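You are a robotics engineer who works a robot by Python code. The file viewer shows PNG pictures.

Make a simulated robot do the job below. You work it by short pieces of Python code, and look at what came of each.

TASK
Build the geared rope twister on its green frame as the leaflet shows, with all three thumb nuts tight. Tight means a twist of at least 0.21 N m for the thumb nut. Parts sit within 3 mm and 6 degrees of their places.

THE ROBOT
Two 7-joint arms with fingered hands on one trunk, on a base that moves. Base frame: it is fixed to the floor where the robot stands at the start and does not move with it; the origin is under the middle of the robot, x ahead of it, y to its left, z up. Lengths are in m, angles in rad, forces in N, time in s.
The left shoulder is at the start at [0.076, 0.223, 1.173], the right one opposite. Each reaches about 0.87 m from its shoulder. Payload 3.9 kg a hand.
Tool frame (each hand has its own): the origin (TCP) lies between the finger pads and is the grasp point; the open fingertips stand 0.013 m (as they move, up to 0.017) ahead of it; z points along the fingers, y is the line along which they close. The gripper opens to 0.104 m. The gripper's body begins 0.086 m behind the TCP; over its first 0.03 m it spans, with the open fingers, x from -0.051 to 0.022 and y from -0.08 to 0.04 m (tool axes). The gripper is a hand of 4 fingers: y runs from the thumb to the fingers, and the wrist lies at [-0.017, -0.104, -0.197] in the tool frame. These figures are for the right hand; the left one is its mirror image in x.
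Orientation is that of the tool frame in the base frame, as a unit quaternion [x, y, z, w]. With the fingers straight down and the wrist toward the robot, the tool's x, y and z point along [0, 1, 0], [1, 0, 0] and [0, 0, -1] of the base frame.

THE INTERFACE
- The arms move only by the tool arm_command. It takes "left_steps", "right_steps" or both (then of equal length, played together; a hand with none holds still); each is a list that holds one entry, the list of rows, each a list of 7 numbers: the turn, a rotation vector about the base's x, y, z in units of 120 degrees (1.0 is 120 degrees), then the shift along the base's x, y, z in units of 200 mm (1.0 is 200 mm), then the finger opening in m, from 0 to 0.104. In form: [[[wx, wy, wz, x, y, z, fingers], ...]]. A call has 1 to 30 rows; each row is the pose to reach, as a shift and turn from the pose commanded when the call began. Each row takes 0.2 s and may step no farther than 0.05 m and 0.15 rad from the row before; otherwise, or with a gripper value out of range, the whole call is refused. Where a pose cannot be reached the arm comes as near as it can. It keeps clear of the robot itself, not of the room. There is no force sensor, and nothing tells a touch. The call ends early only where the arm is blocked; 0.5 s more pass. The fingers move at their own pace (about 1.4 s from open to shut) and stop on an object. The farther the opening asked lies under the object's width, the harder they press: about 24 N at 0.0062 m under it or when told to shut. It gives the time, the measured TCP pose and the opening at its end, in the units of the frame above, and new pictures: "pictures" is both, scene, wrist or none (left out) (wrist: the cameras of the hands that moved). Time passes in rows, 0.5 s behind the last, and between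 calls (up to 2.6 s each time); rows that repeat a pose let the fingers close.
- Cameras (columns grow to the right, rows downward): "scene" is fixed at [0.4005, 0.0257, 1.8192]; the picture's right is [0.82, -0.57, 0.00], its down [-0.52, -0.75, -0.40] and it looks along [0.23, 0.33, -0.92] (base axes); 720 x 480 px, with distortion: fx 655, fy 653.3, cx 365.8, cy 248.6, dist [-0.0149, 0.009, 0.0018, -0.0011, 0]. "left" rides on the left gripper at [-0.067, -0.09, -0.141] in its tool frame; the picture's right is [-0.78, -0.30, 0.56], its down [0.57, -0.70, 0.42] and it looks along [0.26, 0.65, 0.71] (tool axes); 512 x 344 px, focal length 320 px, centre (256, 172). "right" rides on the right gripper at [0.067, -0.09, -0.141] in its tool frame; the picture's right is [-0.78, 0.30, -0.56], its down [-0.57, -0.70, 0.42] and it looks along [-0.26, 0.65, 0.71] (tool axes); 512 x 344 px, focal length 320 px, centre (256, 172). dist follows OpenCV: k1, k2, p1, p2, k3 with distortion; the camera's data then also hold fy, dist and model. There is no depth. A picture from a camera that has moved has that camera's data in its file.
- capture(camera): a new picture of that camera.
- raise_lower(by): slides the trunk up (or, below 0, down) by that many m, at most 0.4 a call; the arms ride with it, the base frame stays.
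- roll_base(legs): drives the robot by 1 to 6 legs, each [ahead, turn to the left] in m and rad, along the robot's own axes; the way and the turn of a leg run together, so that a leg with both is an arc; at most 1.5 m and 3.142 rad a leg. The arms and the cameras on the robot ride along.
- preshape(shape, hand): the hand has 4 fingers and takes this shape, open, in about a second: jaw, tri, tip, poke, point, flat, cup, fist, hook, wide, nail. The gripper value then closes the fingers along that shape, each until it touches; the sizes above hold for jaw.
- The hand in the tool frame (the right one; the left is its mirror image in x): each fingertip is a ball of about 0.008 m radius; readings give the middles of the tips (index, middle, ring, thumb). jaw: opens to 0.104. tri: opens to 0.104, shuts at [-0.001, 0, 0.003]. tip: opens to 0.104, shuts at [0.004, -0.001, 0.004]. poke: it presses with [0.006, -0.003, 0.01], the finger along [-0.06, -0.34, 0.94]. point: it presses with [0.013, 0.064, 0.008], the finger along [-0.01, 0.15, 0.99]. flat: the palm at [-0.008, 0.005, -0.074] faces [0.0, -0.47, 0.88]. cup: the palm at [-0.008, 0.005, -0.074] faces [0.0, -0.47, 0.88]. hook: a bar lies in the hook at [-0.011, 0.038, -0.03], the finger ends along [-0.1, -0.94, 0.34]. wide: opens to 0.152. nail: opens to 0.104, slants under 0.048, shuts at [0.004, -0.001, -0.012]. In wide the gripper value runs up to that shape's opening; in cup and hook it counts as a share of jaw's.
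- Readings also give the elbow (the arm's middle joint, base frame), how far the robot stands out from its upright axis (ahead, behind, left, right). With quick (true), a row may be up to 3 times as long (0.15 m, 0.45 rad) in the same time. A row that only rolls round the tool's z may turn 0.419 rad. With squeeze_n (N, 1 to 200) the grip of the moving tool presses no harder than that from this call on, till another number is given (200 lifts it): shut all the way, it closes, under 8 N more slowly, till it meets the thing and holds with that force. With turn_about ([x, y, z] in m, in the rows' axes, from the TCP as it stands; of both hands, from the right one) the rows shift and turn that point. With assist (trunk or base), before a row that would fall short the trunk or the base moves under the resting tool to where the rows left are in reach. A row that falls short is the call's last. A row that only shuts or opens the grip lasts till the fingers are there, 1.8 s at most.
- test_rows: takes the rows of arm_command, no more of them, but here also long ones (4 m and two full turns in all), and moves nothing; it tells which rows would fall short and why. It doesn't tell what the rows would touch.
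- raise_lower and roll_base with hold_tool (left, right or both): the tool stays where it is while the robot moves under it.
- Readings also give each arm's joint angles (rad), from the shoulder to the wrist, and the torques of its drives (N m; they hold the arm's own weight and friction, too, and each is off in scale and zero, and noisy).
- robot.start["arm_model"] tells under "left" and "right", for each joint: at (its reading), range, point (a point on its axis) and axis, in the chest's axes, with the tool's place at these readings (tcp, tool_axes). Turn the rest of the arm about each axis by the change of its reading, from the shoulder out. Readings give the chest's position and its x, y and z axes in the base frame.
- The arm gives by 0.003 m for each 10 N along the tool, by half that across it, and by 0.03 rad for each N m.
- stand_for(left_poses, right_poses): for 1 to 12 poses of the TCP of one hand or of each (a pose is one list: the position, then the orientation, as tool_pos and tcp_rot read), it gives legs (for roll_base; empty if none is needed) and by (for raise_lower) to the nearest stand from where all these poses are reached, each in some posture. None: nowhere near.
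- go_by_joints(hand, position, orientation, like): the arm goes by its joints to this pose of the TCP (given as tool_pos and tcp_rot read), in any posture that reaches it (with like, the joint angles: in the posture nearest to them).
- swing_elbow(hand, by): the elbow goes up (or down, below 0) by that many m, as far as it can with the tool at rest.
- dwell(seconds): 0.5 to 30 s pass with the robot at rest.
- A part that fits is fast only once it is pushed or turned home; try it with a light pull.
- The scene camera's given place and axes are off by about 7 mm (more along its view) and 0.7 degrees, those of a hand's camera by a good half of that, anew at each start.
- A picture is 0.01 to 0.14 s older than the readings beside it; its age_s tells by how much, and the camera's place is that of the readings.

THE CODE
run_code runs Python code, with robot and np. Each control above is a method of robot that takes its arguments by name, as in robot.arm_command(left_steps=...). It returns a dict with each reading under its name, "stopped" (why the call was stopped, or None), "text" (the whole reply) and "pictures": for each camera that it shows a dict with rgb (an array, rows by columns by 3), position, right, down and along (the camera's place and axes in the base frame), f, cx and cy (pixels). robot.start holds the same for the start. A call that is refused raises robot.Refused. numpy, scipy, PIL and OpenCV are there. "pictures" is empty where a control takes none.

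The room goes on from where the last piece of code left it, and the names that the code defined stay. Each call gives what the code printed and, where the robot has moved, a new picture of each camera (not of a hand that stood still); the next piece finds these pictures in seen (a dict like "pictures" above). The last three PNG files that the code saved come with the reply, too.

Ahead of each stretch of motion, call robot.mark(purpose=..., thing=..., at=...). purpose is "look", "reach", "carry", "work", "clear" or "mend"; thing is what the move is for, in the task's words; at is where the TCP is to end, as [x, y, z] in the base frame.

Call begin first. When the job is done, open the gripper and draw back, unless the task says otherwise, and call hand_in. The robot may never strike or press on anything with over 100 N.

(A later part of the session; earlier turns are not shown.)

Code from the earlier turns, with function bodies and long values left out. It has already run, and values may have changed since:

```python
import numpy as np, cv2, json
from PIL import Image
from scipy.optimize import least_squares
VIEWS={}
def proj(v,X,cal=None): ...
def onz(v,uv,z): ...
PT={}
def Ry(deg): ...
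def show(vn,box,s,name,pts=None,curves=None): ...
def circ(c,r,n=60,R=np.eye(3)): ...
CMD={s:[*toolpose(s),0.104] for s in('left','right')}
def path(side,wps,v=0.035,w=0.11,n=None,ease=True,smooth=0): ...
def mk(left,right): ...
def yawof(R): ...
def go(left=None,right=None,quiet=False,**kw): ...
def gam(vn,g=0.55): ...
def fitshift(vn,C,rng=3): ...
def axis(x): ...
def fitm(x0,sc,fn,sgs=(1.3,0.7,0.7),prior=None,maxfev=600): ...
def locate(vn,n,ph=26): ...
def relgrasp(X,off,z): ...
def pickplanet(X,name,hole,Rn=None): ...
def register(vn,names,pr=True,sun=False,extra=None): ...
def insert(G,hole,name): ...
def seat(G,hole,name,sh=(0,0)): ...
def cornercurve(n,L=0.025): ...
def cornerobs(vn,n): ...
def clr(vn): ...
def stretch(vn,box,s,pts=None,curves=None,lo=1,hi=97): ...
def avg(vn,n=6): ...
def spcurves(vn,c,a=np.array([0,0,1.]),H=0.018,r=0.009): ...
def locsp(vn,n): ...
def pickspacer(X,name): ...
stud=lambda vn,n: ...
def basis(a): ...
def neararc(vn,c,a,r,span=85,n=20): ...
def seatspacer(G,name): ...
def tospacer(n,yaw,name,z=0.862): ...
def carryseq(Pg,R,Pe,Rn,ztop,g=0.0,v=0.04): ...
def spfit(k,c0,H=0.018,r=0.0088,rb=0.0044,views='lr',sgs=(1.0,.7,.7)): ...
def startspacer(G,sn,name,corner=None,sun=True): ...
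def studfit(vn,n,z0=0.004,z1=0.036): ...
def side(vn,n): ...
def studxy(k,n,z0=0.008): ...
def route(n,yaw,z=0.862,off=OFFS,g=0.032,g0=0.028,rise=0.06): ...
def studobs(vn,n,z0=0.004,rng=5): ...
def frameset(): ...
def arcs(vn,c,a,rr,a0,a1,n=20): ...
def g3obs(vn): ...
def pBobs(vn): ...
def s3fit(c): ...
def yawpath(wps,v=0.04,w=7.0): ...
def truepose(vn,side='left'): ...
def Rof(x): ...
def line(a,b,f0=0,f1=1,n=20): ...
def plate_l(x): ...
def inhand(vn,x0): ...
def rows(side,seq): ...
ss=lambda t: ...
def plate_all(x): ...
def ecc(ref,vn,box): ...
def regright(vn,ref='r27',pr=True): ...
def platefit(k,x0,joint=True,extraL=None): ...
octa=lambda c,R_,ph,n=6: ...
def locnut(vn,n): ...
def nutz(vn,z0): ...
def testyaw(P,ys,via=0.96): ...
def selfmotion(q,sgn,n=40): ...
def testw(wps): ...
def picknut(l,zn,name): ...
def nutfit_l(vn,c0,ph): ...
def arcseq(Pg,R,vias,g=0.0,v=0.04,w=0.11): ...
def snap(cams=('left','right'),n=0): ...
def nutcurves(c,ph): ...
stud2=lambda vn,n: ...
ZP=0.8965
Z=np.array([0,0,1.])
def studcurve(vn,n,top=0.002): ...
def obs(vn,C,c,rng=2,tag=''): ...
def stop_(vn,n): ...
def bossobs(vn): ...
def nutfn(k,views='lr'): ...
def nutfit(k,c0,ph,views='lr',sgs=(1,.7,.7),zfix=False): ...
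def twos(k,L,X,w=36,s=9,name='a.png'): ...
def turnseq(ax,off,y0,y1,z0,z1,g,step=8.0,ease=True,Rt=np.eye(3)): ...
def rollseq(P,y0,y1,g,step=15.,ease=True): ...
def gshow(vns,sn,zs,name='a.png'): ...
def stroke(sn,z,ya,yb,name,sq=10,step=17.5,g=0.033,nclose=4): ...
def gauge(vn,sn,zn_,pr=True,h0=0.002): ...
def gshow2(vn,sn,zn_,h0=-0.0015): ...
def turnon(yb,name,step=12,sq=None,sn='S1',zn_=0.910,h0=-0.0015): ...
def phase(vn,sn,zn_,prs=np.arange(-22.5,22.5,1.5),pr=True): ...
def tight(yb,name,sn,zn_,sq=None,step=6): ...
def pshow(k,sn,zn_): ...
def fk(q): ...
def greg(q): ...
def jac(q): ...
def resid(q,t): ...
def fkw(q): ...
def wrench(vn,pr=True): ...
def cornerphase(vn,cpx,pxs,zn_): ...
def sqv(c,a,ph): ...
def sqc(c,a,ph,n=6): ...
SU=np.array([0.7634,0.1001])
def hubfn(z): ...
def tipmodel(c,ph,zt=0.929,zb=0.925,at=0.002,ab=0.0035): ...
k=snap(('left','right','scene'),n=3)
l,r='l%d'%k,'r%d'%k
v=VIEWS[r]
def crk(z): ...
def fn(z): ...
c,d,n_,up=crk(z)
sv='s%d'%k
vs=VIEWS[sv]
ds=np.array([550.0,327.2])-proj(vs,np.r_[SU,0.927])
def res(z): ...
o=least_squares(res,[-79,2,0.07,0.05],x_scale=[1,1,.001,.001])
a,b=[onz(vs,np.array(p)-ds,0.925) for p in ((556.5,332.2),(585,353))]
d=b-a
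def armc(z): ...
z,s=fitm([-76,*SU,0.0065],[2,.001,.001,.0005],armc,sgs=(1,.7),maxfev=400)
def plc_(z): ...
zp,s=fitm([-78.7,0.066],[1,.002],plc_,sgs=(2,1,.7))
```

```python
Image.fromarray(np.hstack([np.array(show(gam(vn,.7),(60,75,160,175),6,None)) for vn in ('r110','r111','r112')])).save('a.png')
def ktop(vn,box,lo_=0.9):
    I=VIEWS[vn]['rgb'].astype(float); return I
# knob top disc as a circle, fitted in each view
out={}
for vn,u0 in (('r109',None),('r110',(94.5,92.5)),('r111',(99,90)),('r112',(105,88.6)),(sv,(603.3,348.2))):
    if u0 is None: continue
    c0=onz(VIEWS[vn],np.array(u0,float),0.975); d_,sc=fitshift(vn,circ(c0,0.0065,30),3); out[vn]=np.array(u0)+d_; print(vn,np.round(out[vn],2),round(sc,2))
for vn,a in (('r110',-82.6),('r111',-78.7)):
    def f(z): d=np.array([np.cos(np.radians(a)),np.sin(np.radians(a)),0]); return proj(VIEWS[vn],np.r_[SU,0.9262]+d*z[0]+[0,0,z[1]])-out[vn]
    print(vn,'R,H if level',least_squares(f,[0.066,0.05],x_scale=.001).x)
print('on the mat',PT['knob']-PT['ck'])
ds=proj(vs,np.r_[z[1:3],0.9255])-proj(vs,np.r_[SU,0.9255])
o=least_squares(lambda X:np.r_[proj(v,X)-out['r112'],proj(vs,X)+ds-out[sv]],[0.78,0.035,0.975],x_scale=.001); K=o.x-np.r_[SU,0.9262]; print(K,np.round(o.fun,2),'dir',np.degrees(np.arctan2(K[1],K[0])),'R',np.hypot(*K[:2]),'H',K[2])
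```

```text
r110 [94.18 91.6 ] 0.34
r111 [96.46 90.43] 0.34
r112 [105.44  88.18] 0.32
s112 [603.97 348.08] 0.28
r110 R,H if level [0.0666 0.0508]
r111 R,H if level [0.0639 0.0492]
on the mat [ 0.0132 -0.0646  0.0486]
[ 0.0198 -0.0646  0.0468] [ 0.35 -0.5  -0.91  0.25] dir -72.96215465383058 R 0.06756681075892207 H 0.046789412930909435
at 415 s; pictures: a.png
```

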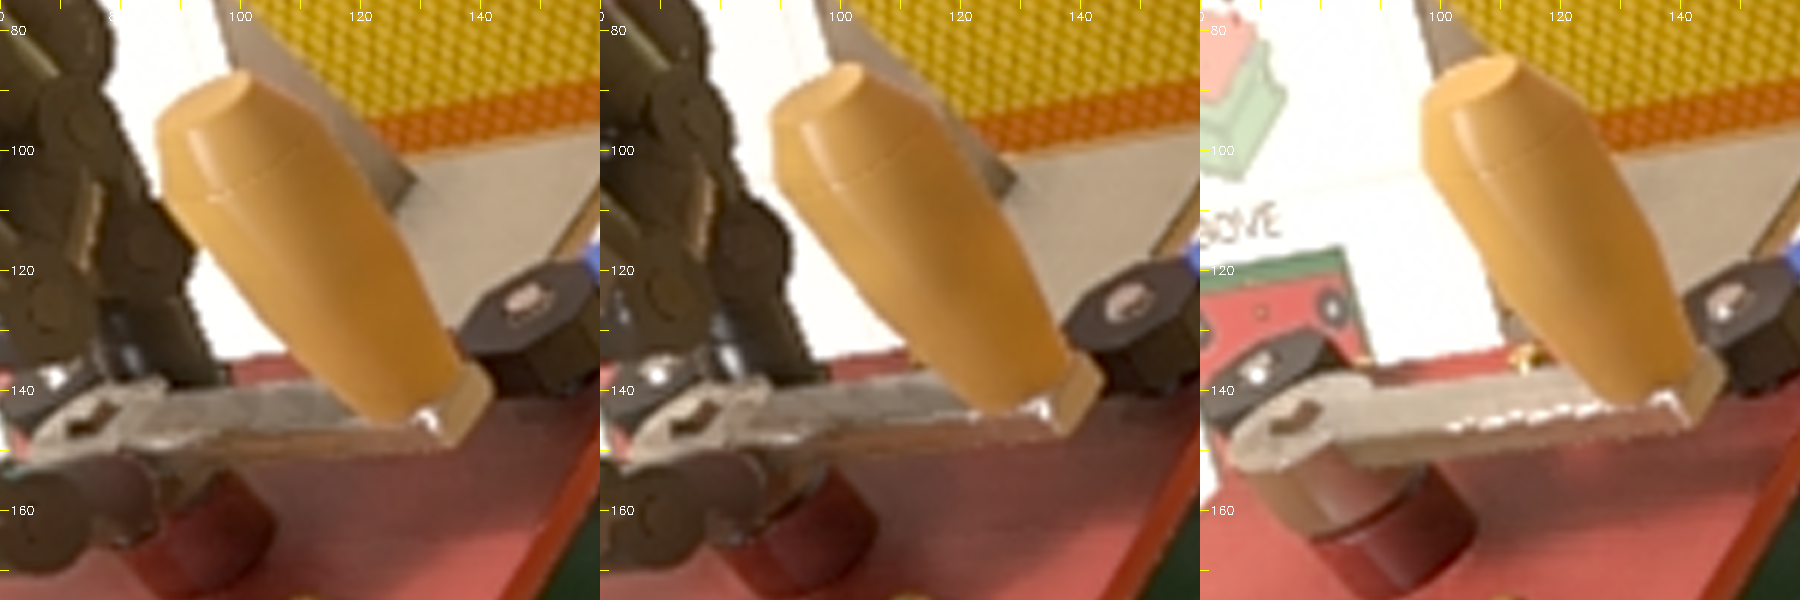

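```python
Pq=np.array([0.7608,0.1019,0.9272]); Y0=-164.5; Rq=Ry(Y0); ax2=Pq[:2]+(Rq@np.array([0.002,-0.001,0]))[:2]; oq=np.array([0.002,-0.001,0])
seq=path('left',[(Pq+[-0.003,0.008,0.06],Rq,0.04),(Pq+[0,0,0.03],Rq,0.038),(Pq,Rq,0.036)],v=0.026,smooth=1)+[(Pq,Rq,0.0)]*4
t=robot.test_rows(**mk(seq,None))['text'].split('\n')[0]; print(len(seq),t); assert 'every row' in t
robot.mark(purpose='mend',thing='crank',at=Pq.tolist())
go(seq,squeeze_n=14); k=snap(n=3); l,r='l%d'%k,'r%d'%k; regright(r,pr=False); wrench(l)
Image.fromarray(np.hstack([np.array(show(gam(l,.6),(235,205,315,285),7,None)),np.array(show(gam(r,.7),(60,75,160,175),5,None).resize((560,560)))])).save('a.png')
```

```text
11 every row is in reach
left P [0.7623 0.1022 0.9268] err mm [ 1.5  0.3 -0.4] rot err deg [-0.16 -0.02 -0.13] yaw -164.6 gap 0.0149
  q [1.539, 0.576, -1.452, 0.984, 2.251, -1.815, -2.14] tq [21.92, 6.49, 9.54, -0.9, -0.17, -0.5, -0.06]
  tips [[-0.0079, 0.0144, 0.0038], [0.0111, 0.0153, 0.0034], [0.0298, -0.0069, -0.0639], [0.0001, -0.0166, 0.003]]
views 113
l113 hand exerts F [-0.8  1.7 -1.1] Mz about TCP -0.058 +- 0.083
Traceback (most recent call last):
  File "code176", line 6, in <module>
    Image.fromarray(np.hstack([np.array(show(gam(l,.6),(235,205,315,285),7,None)),np.array(show(gam(r,.7),(60,75,160,175),5,None).resize((560,560)))])).save('a.png')
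                    ~~~~~~~~~^^^^^^^^^^^^^^^^^^^^^^^^^^^^^^^^^^^^^^^^^^^^^^^^^^^^^^^^^^^^^^^^^^^^^^^^^^^^^^^^^^^^^^^^^^^^^^^^^^^^^^^^^^^^^^^^^^^^^^^^^
ValueError: all the input arrays must have same number of dimensions, but the array at index 0 has 3 dimension(s) and the array at index 1 has 1 dimension(s)
at 419 s; pictures: scene, left
```

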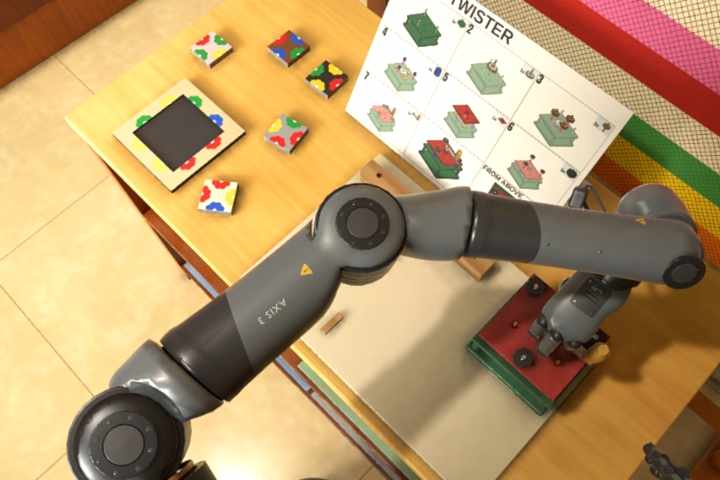

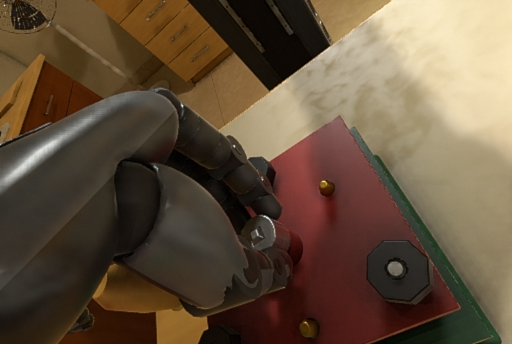

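```python
def knobdir(k_,u0r,u0s,pr=True):
    r_='r%d'%k_; s_='s%d'%k_; o_={}
    for vn,u0 in ((r_,u0r),(s_,u0s)):
        c0=onz(VIEWS[vn],np.array(u0,float),0.975); d_,sc=fitshift(vn,circ(c0,0.0065,30),4); o_[vn]=np.array(u0)+d_
    o=least_squares(lambda X:np.r_[proj(VIEWS[r_],X)-o_[r_],proj(VIEWS[s_],X)+ds-o_[s_]],[0.78,0.035,0.975],x_scale=.001); K=o.x-np.r_[SU,0.9262]
    print({a:np.round(b,1) for a,b in o_.items()},'dir',round(np.degrees(np.arctan2(K[1],K[0])),1),'R',round(np.hypot(*K[:2]),4),'H',round(K[2],4),np.round(o.fun,1))
k=snap(('left','right','scene'),n=4); l,r='l%d'%k,'r%d'%k; regright(r,pr=False); print(VIEWS['s%d'%k].get('d'),vs.get('d'))
knobdir(k,(102,88),(604,348))
Image.fromarray(np.hstack([np.array(show(gam(l,.6),(235,205,315,285),7,None)),np.array(show(gam(r,.7),(70,75,150,155),7,None))])).save('a.png')
```

```text
views 114
None None
{'r114': array([104.9,  89.4]), 's114': array([603.4, 349. ])} dir -74.0 R 0.0678 H 0.0465 [ 0.3 -0.4 -0.7  0.2]
at 419 s; pictures: a.png
```

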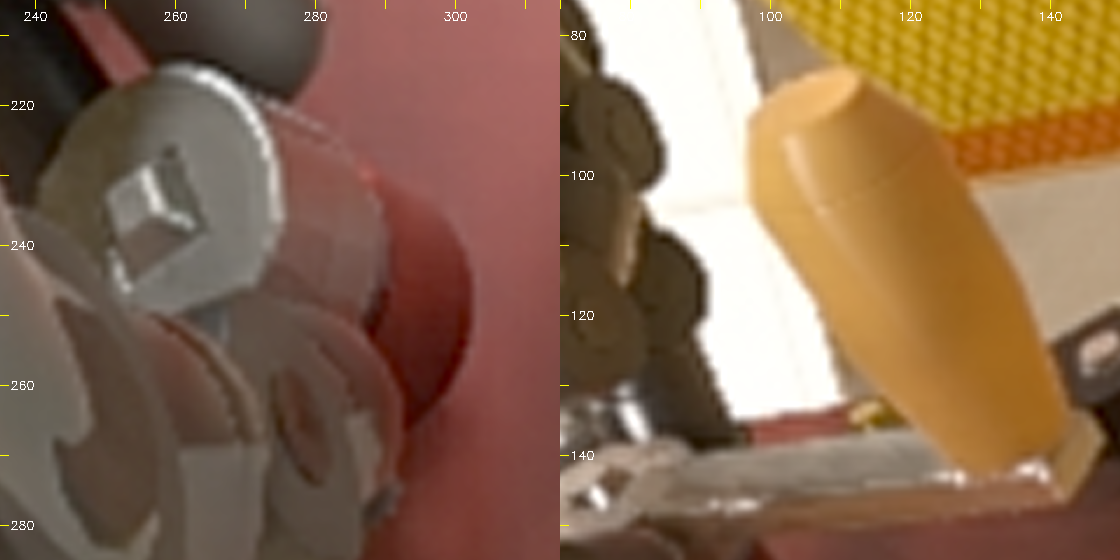

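```python
seq=turnseq(ax2,oq,Y0,Y0-10.5,0.927,0.9268,0.0,3.0,ease=False)
seq+=[seq[-1]]+turnseq(ax2,oq,Y0-10.5,Y0-5.0,0.9268,0.9266,0.0,3.0,ease=False)
robot.mark(purpose='mend',thing='crank',at=seq[-1][0].tolist())
go(seq); k=snap(('left','right','scene'),n=4); l,r='l%d'%k,'r%d'%k; regright(r,pr=False); wrench(l)
knobdir(k,(101,91),(601,351))
Image.fromarray(np.hstack([np.array(show(gam(l,.6),(242,218,278,254),16,None)),np.array(show(gam(r,.7),(75,78,147,150),8,None))])).save('a.png')
```

```text
left P [0.7602 0.1033 0.9282] err mm [-0.8  1.3  1.6] rot err deg [-0.23 -0.1  -0.11] yaw -169.6 gap 0.0147
  q [1.534, 0.555, -1.438, 0.977, 2.208, -1.855, -2.204] tq [21.12, 6.75, 9.35, -0.64, -0.15, -0.7, 0.01]
  tips [[-0.0079, 0.0144, 0.0038], [0.0111, 0.0153, 0.0034], [0.0303, -0.0038, -0.0649], [0.0001, -0.0166, 0.003]]
views 115
l115 hand exerts F [-1.9  2.3 -1.7] Mz about TCP -0.017 +- 0.083
{'r115': array([97.6, 91.6]), 's115': array([599.9, 349.8])} dir -78.2 R 0.0648 H 0.0482 [ 0.3 -0.5 -0.9  0.3]
at 421 s; pictures: scene, left, a.png
```

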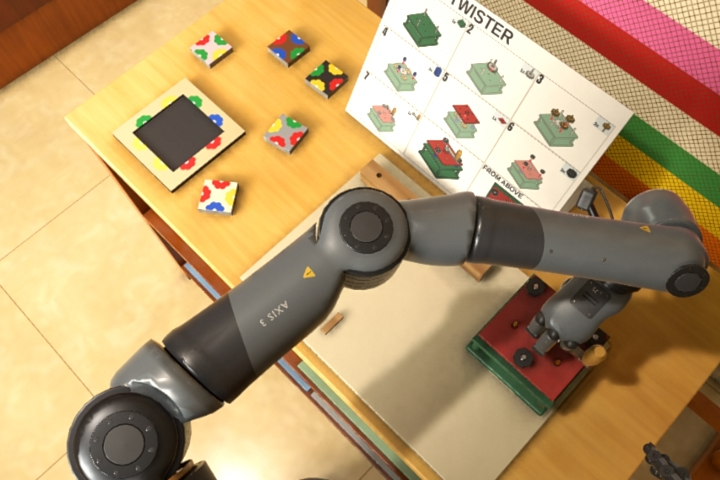

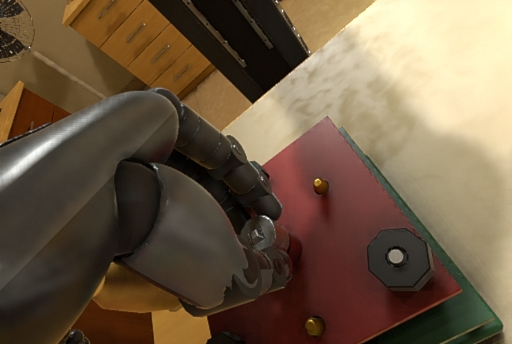

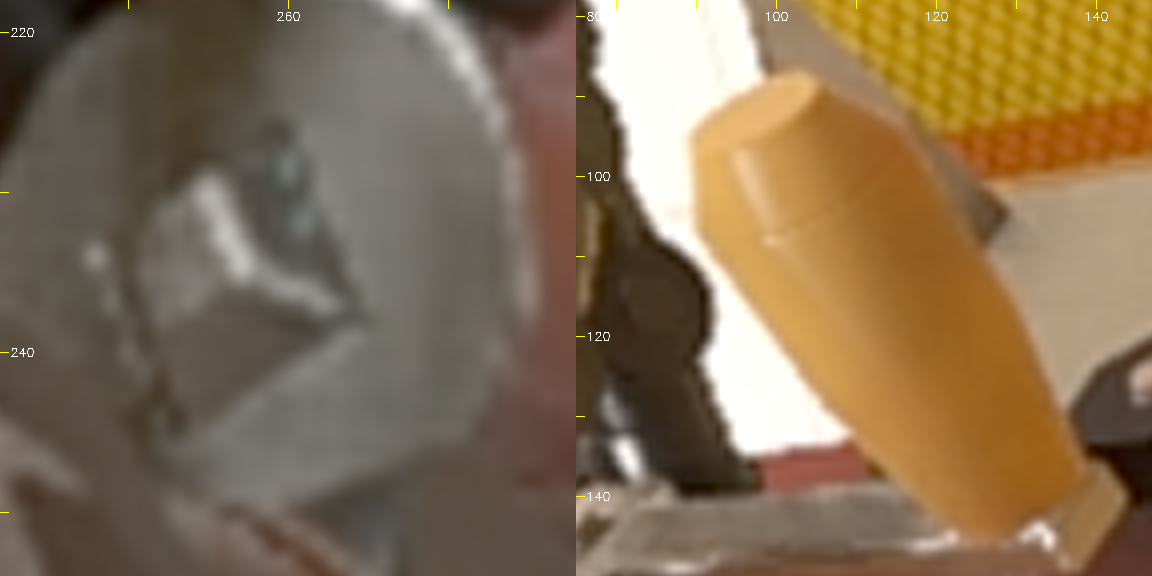

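```python
P0_=CMD['left'][0].copy(); R0_=CMD['left'][1]
robot.mark(purpose='clear',thing='crank',at=(P0_+[0,0,0.002]).tolist())
go([(P0_+[0,0,0.001],R0_,0.04)]*2); k=snap(('left','right','scene'),n=4); l,r='l%d'%k,'r%d'%k; regright(r,pr=False)
knobdir(k,(101,91),(601,351))
Image.fromarray(np.hstack([np.array(show(gam(l,.6),(242,218,278,254),16,None)),np.array(show(gam(r,.7),(75,78,147,150),8,None))])).save('a.png')
```

```text
left P [0.7612 0.1023 0.9274] err mm [ 0.2  0.3 -0.2] rot err deg [-0.07 -0.09 -0.27] yaw -169.8 gap 0.0194
  q [1.536, 0.555, -1.436, 0.976, 2.208, -1.859, -2.204] tq [22.36, 6.26, 9.38, -0.9, -0.25, -0.63, -0.05]
  tips [[-0.0077, 0.018, 0.0048], [0.0106, 0.0184, 0.0035], [0.0303, -0.0038, -0.0649], [0.0011, -0.0209, 0.0033]]
views 116
{'r116': array([103.8,  90.2]), 's116': array([602.9, 349.3])} dir -74.8 R 0.0674 H 0.0466 [ 0.4 -0.5 -0.9  0.3]
at 422 s; pictures: scene, left, a.png
```

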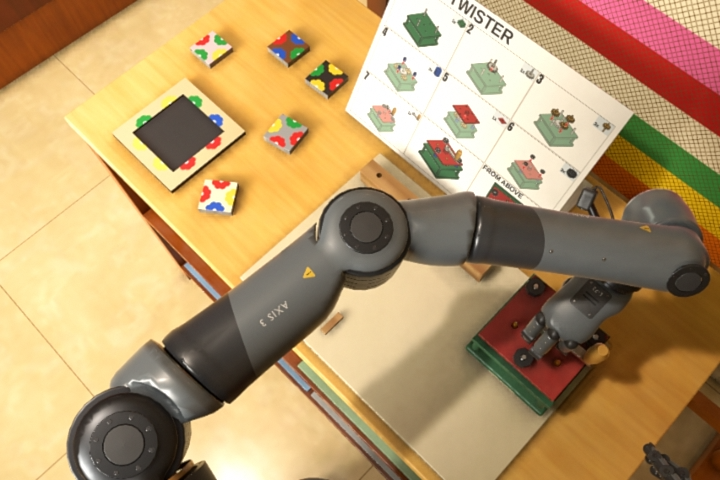

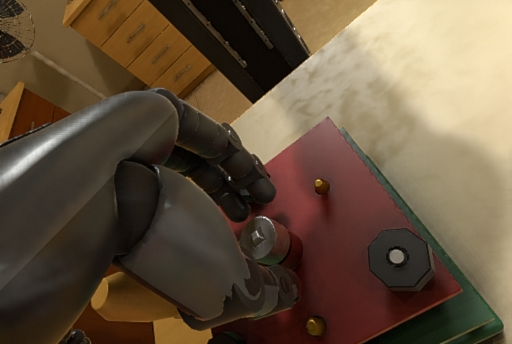

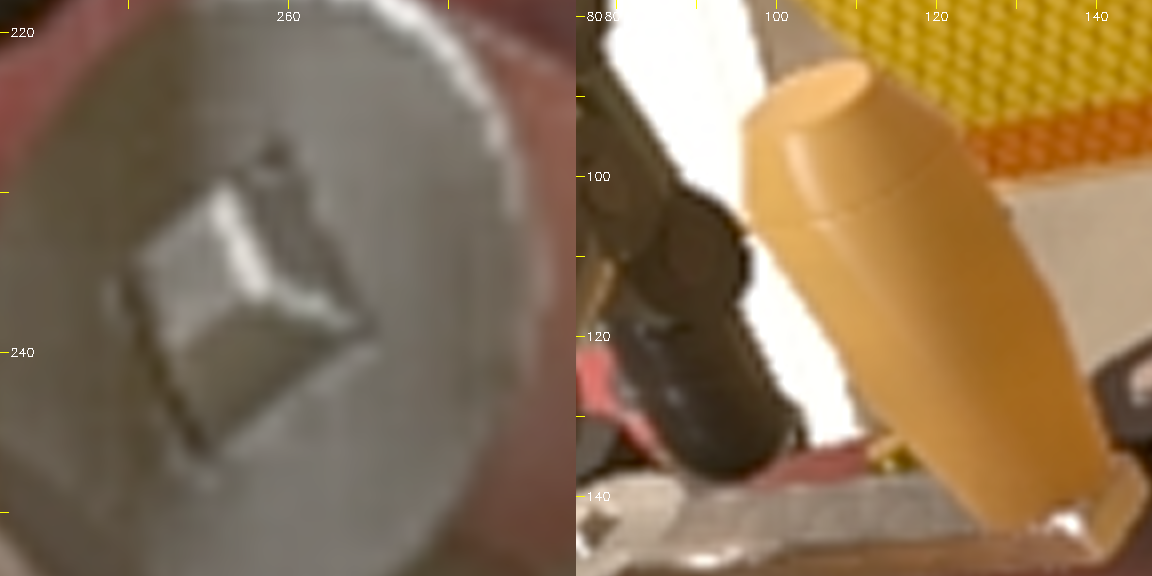

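```python
P0_=CMD['left'][0].copy(); R0_=CMD['left'][1]
sl_=path('left',[(P0_+[0,0,0.035],R0_,0.04),(P0_+[-0.012,0.022,0.075],R0_,0.07),(np.array([0.66,0.26,1.05]),Ry(-145),0.09)],v=0.028,smooth=1)
Pr,Rr,gr=CMD['right']; print(Pr,Rr[:,2],gr)
sr_=path('right',[(Pr+np.array([-0.05,-0.07,0.06]),Rr,gr)],n=len(sl_))
t=robot.test_rows(**mk(sl_,sr_))['text']; print(len(sl_),t); assert 'every row' in t.split('\n')[0]
for p,R_,g in sl_: print(np.round(p,3),round(yawof(R_),1),g)
robot.mark(purpose='clear',thing='crank',at=sl_[-1][0].tolist())
go(sl_,sr_); k=snap(('left','right','scene'),n=6); l,r='l%d'%k,'r%d'%k; sv='s%d'%k
z,s=fitm([-77,0.763,0.1007,0.0075],[2,.001,.001,.0005],armc,sgs=(1,.7),maxfev=400); print(np.round(z,4),s)
Image.fromarray(np.array(show(gam(sv,.8),(455,260,625,425),6,None,None,[C for _,C,_ in armc(z)]))).save('a.png')
u=proj(VIEWS[r],np.r_[SU,0.9]).astype(int); print(u); x0=max(u[0]-100,0); y0=max(u[1]-90,0)
Image.fromarray(np.array(show(gam(r,.7),(x0,y0,x0+200,y0+180),5,None))).save('b.png')
```

```text
[ 0.705 -0.112  0.915] [-0.0902  0.795  -0.5999] 0.104
11 every row is in reach
left fingertips at the last pose, as now bent (base frame): [[0.633, 0.252, 1.046], [0.644, 0.236, 1.046], [0.683, 0.239, 1.108], [0.683, 0.276, 1.047]]
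right fingertips at the last pose, as now bent (base frame): [[0.714, -0.168, 0.98], [0.715, -0.181, 0.961], [0.717, -0.198, 0.945], [0.596, -0.187, 0.976]]
[0.761 0.102 0.943] -169.5 0.04
[0.759 0.106 0.965] -169.5 0.07
[0.753 0.117 0.987] -169.5 0.07
[0.743 0.133 1.003] -168.1 0.09
[0.73  0.153 1.013] -164.3 0.09
[0.716 0.174 1.02 ] -160.4 0.09
[0.702 0.196 1.028] -156.6 0.09
[0.688 0.217 1.035] -152.7 0.09
[0.675 0.237 1.042] -148.9 0.09
[0.666 0.251 1.047] -146.2 0.09
[0.66 0.26 1.05] -145.0 0.09
left P [0.6588 0.2606 1.0505] err mm [-1.2  0.6  0.5] rot err deg [ 0.25 -0.26  0.08] yaw -144.9 gap 0.0902
  q [1.623, 1.384, -1.426, 1.684, 2.478, -1.777, -1.827] tq [15.96, 3.53, 11.89, -1.78, -0.01, -0.4, -0.04]
  tips [[-0.012, 0.0515, 0.0029], [0.0115, 0.0528, 0.0039], [0.0297, -0.007, -0.0541], [-0.0003, -0.0538, 0.0027]]
right P [ 0.6565 -0.1818  0.9745] err mm [ 1.5  0.2 -0.5] rot err deg [ 0.2  -0.01 -0.07] yaw 5.1 gap 0.1037
  q [-0.117, 1.26, -0.099, 1.972, -1.145, 0.679, -2.927] tq [8.53, 8.07, 9.66, 5.59, 1.08, -0.52, -0.08]
  tips [[0.0119, 0.0591, 0.0027], [-0.0107, 0.0596, 0.0034], [-0.0343, 0.0605, -0.001], [-0.0002, -0.0601, 0.0011]]
views 117
[-76.9649   0.7629   0.1002   0.0073] 0.3749445782965599
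[113 168]
at 425 s; pictures: scene, right, left, a.png, b.png
```

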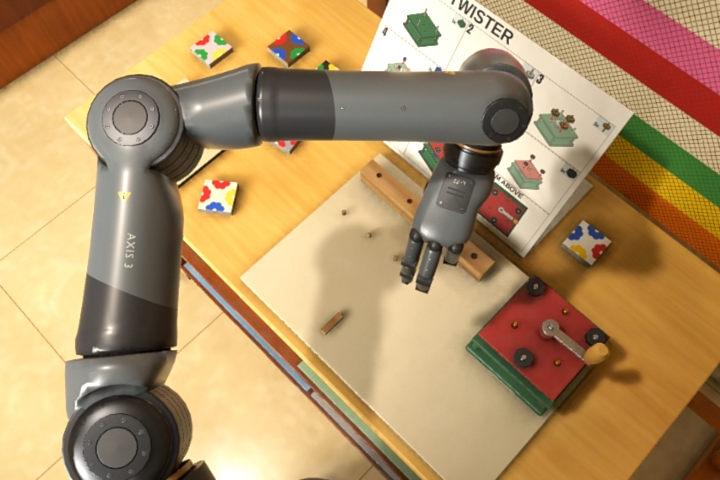

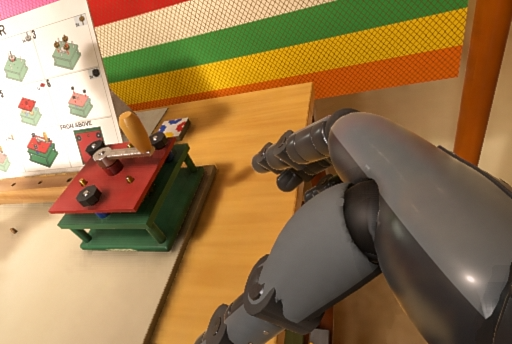

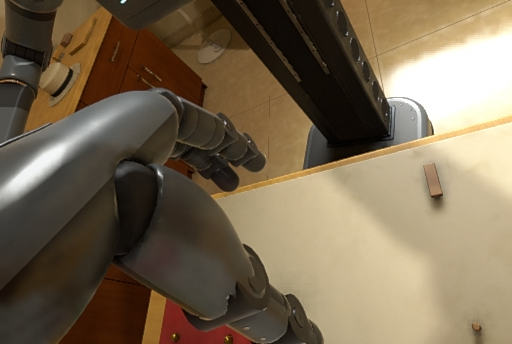

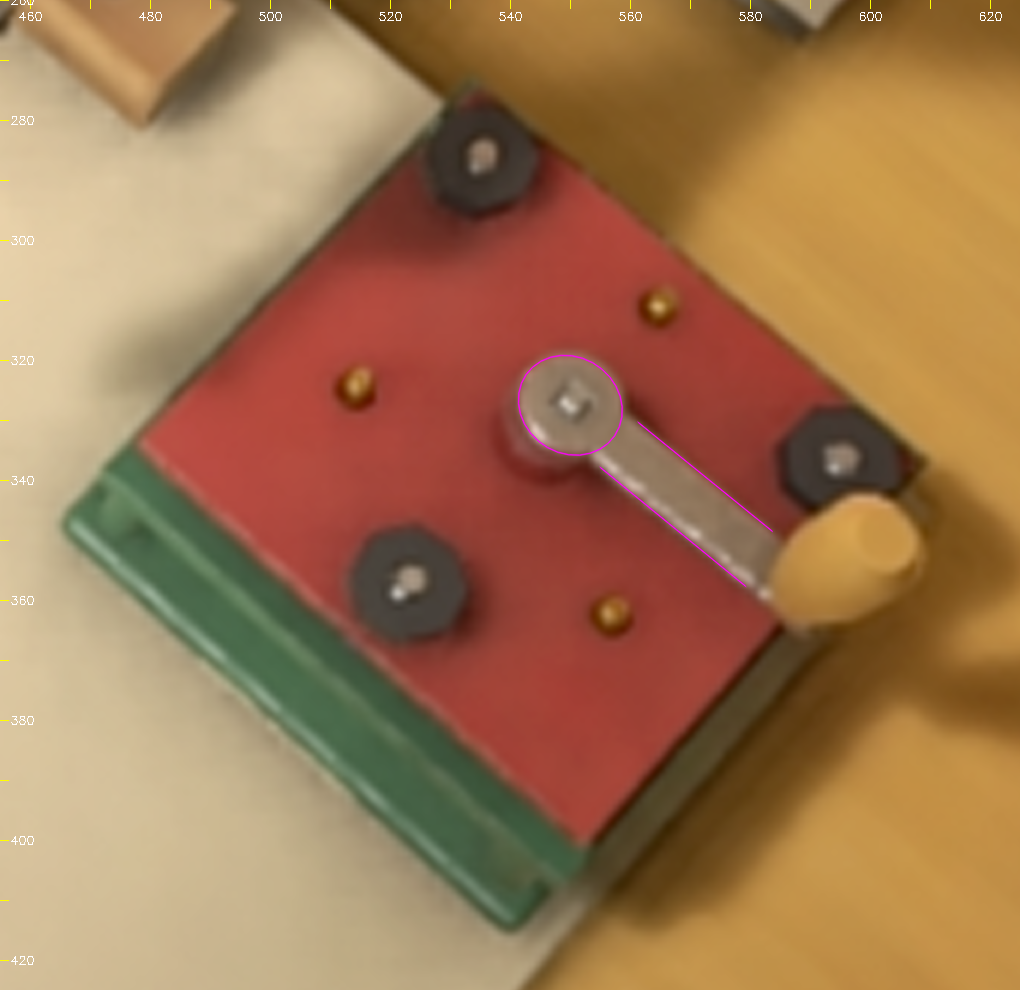

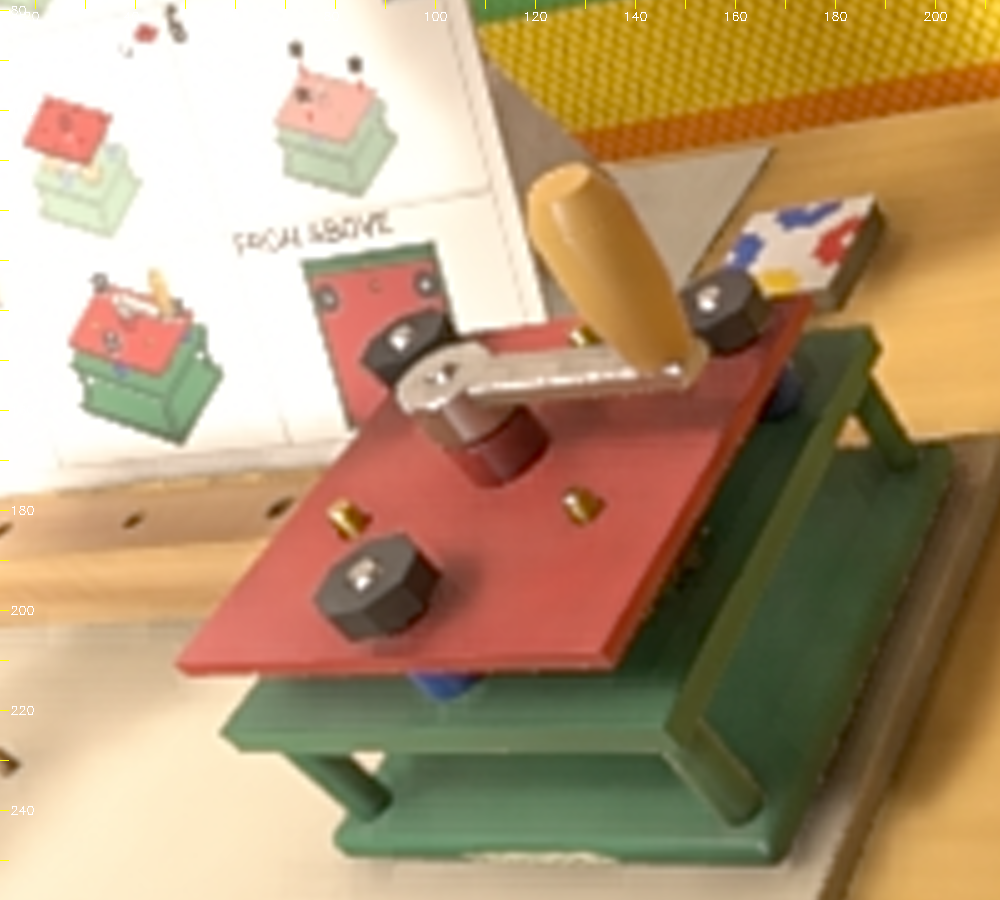

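Request:
hand_in()

```text
Handed in.
```

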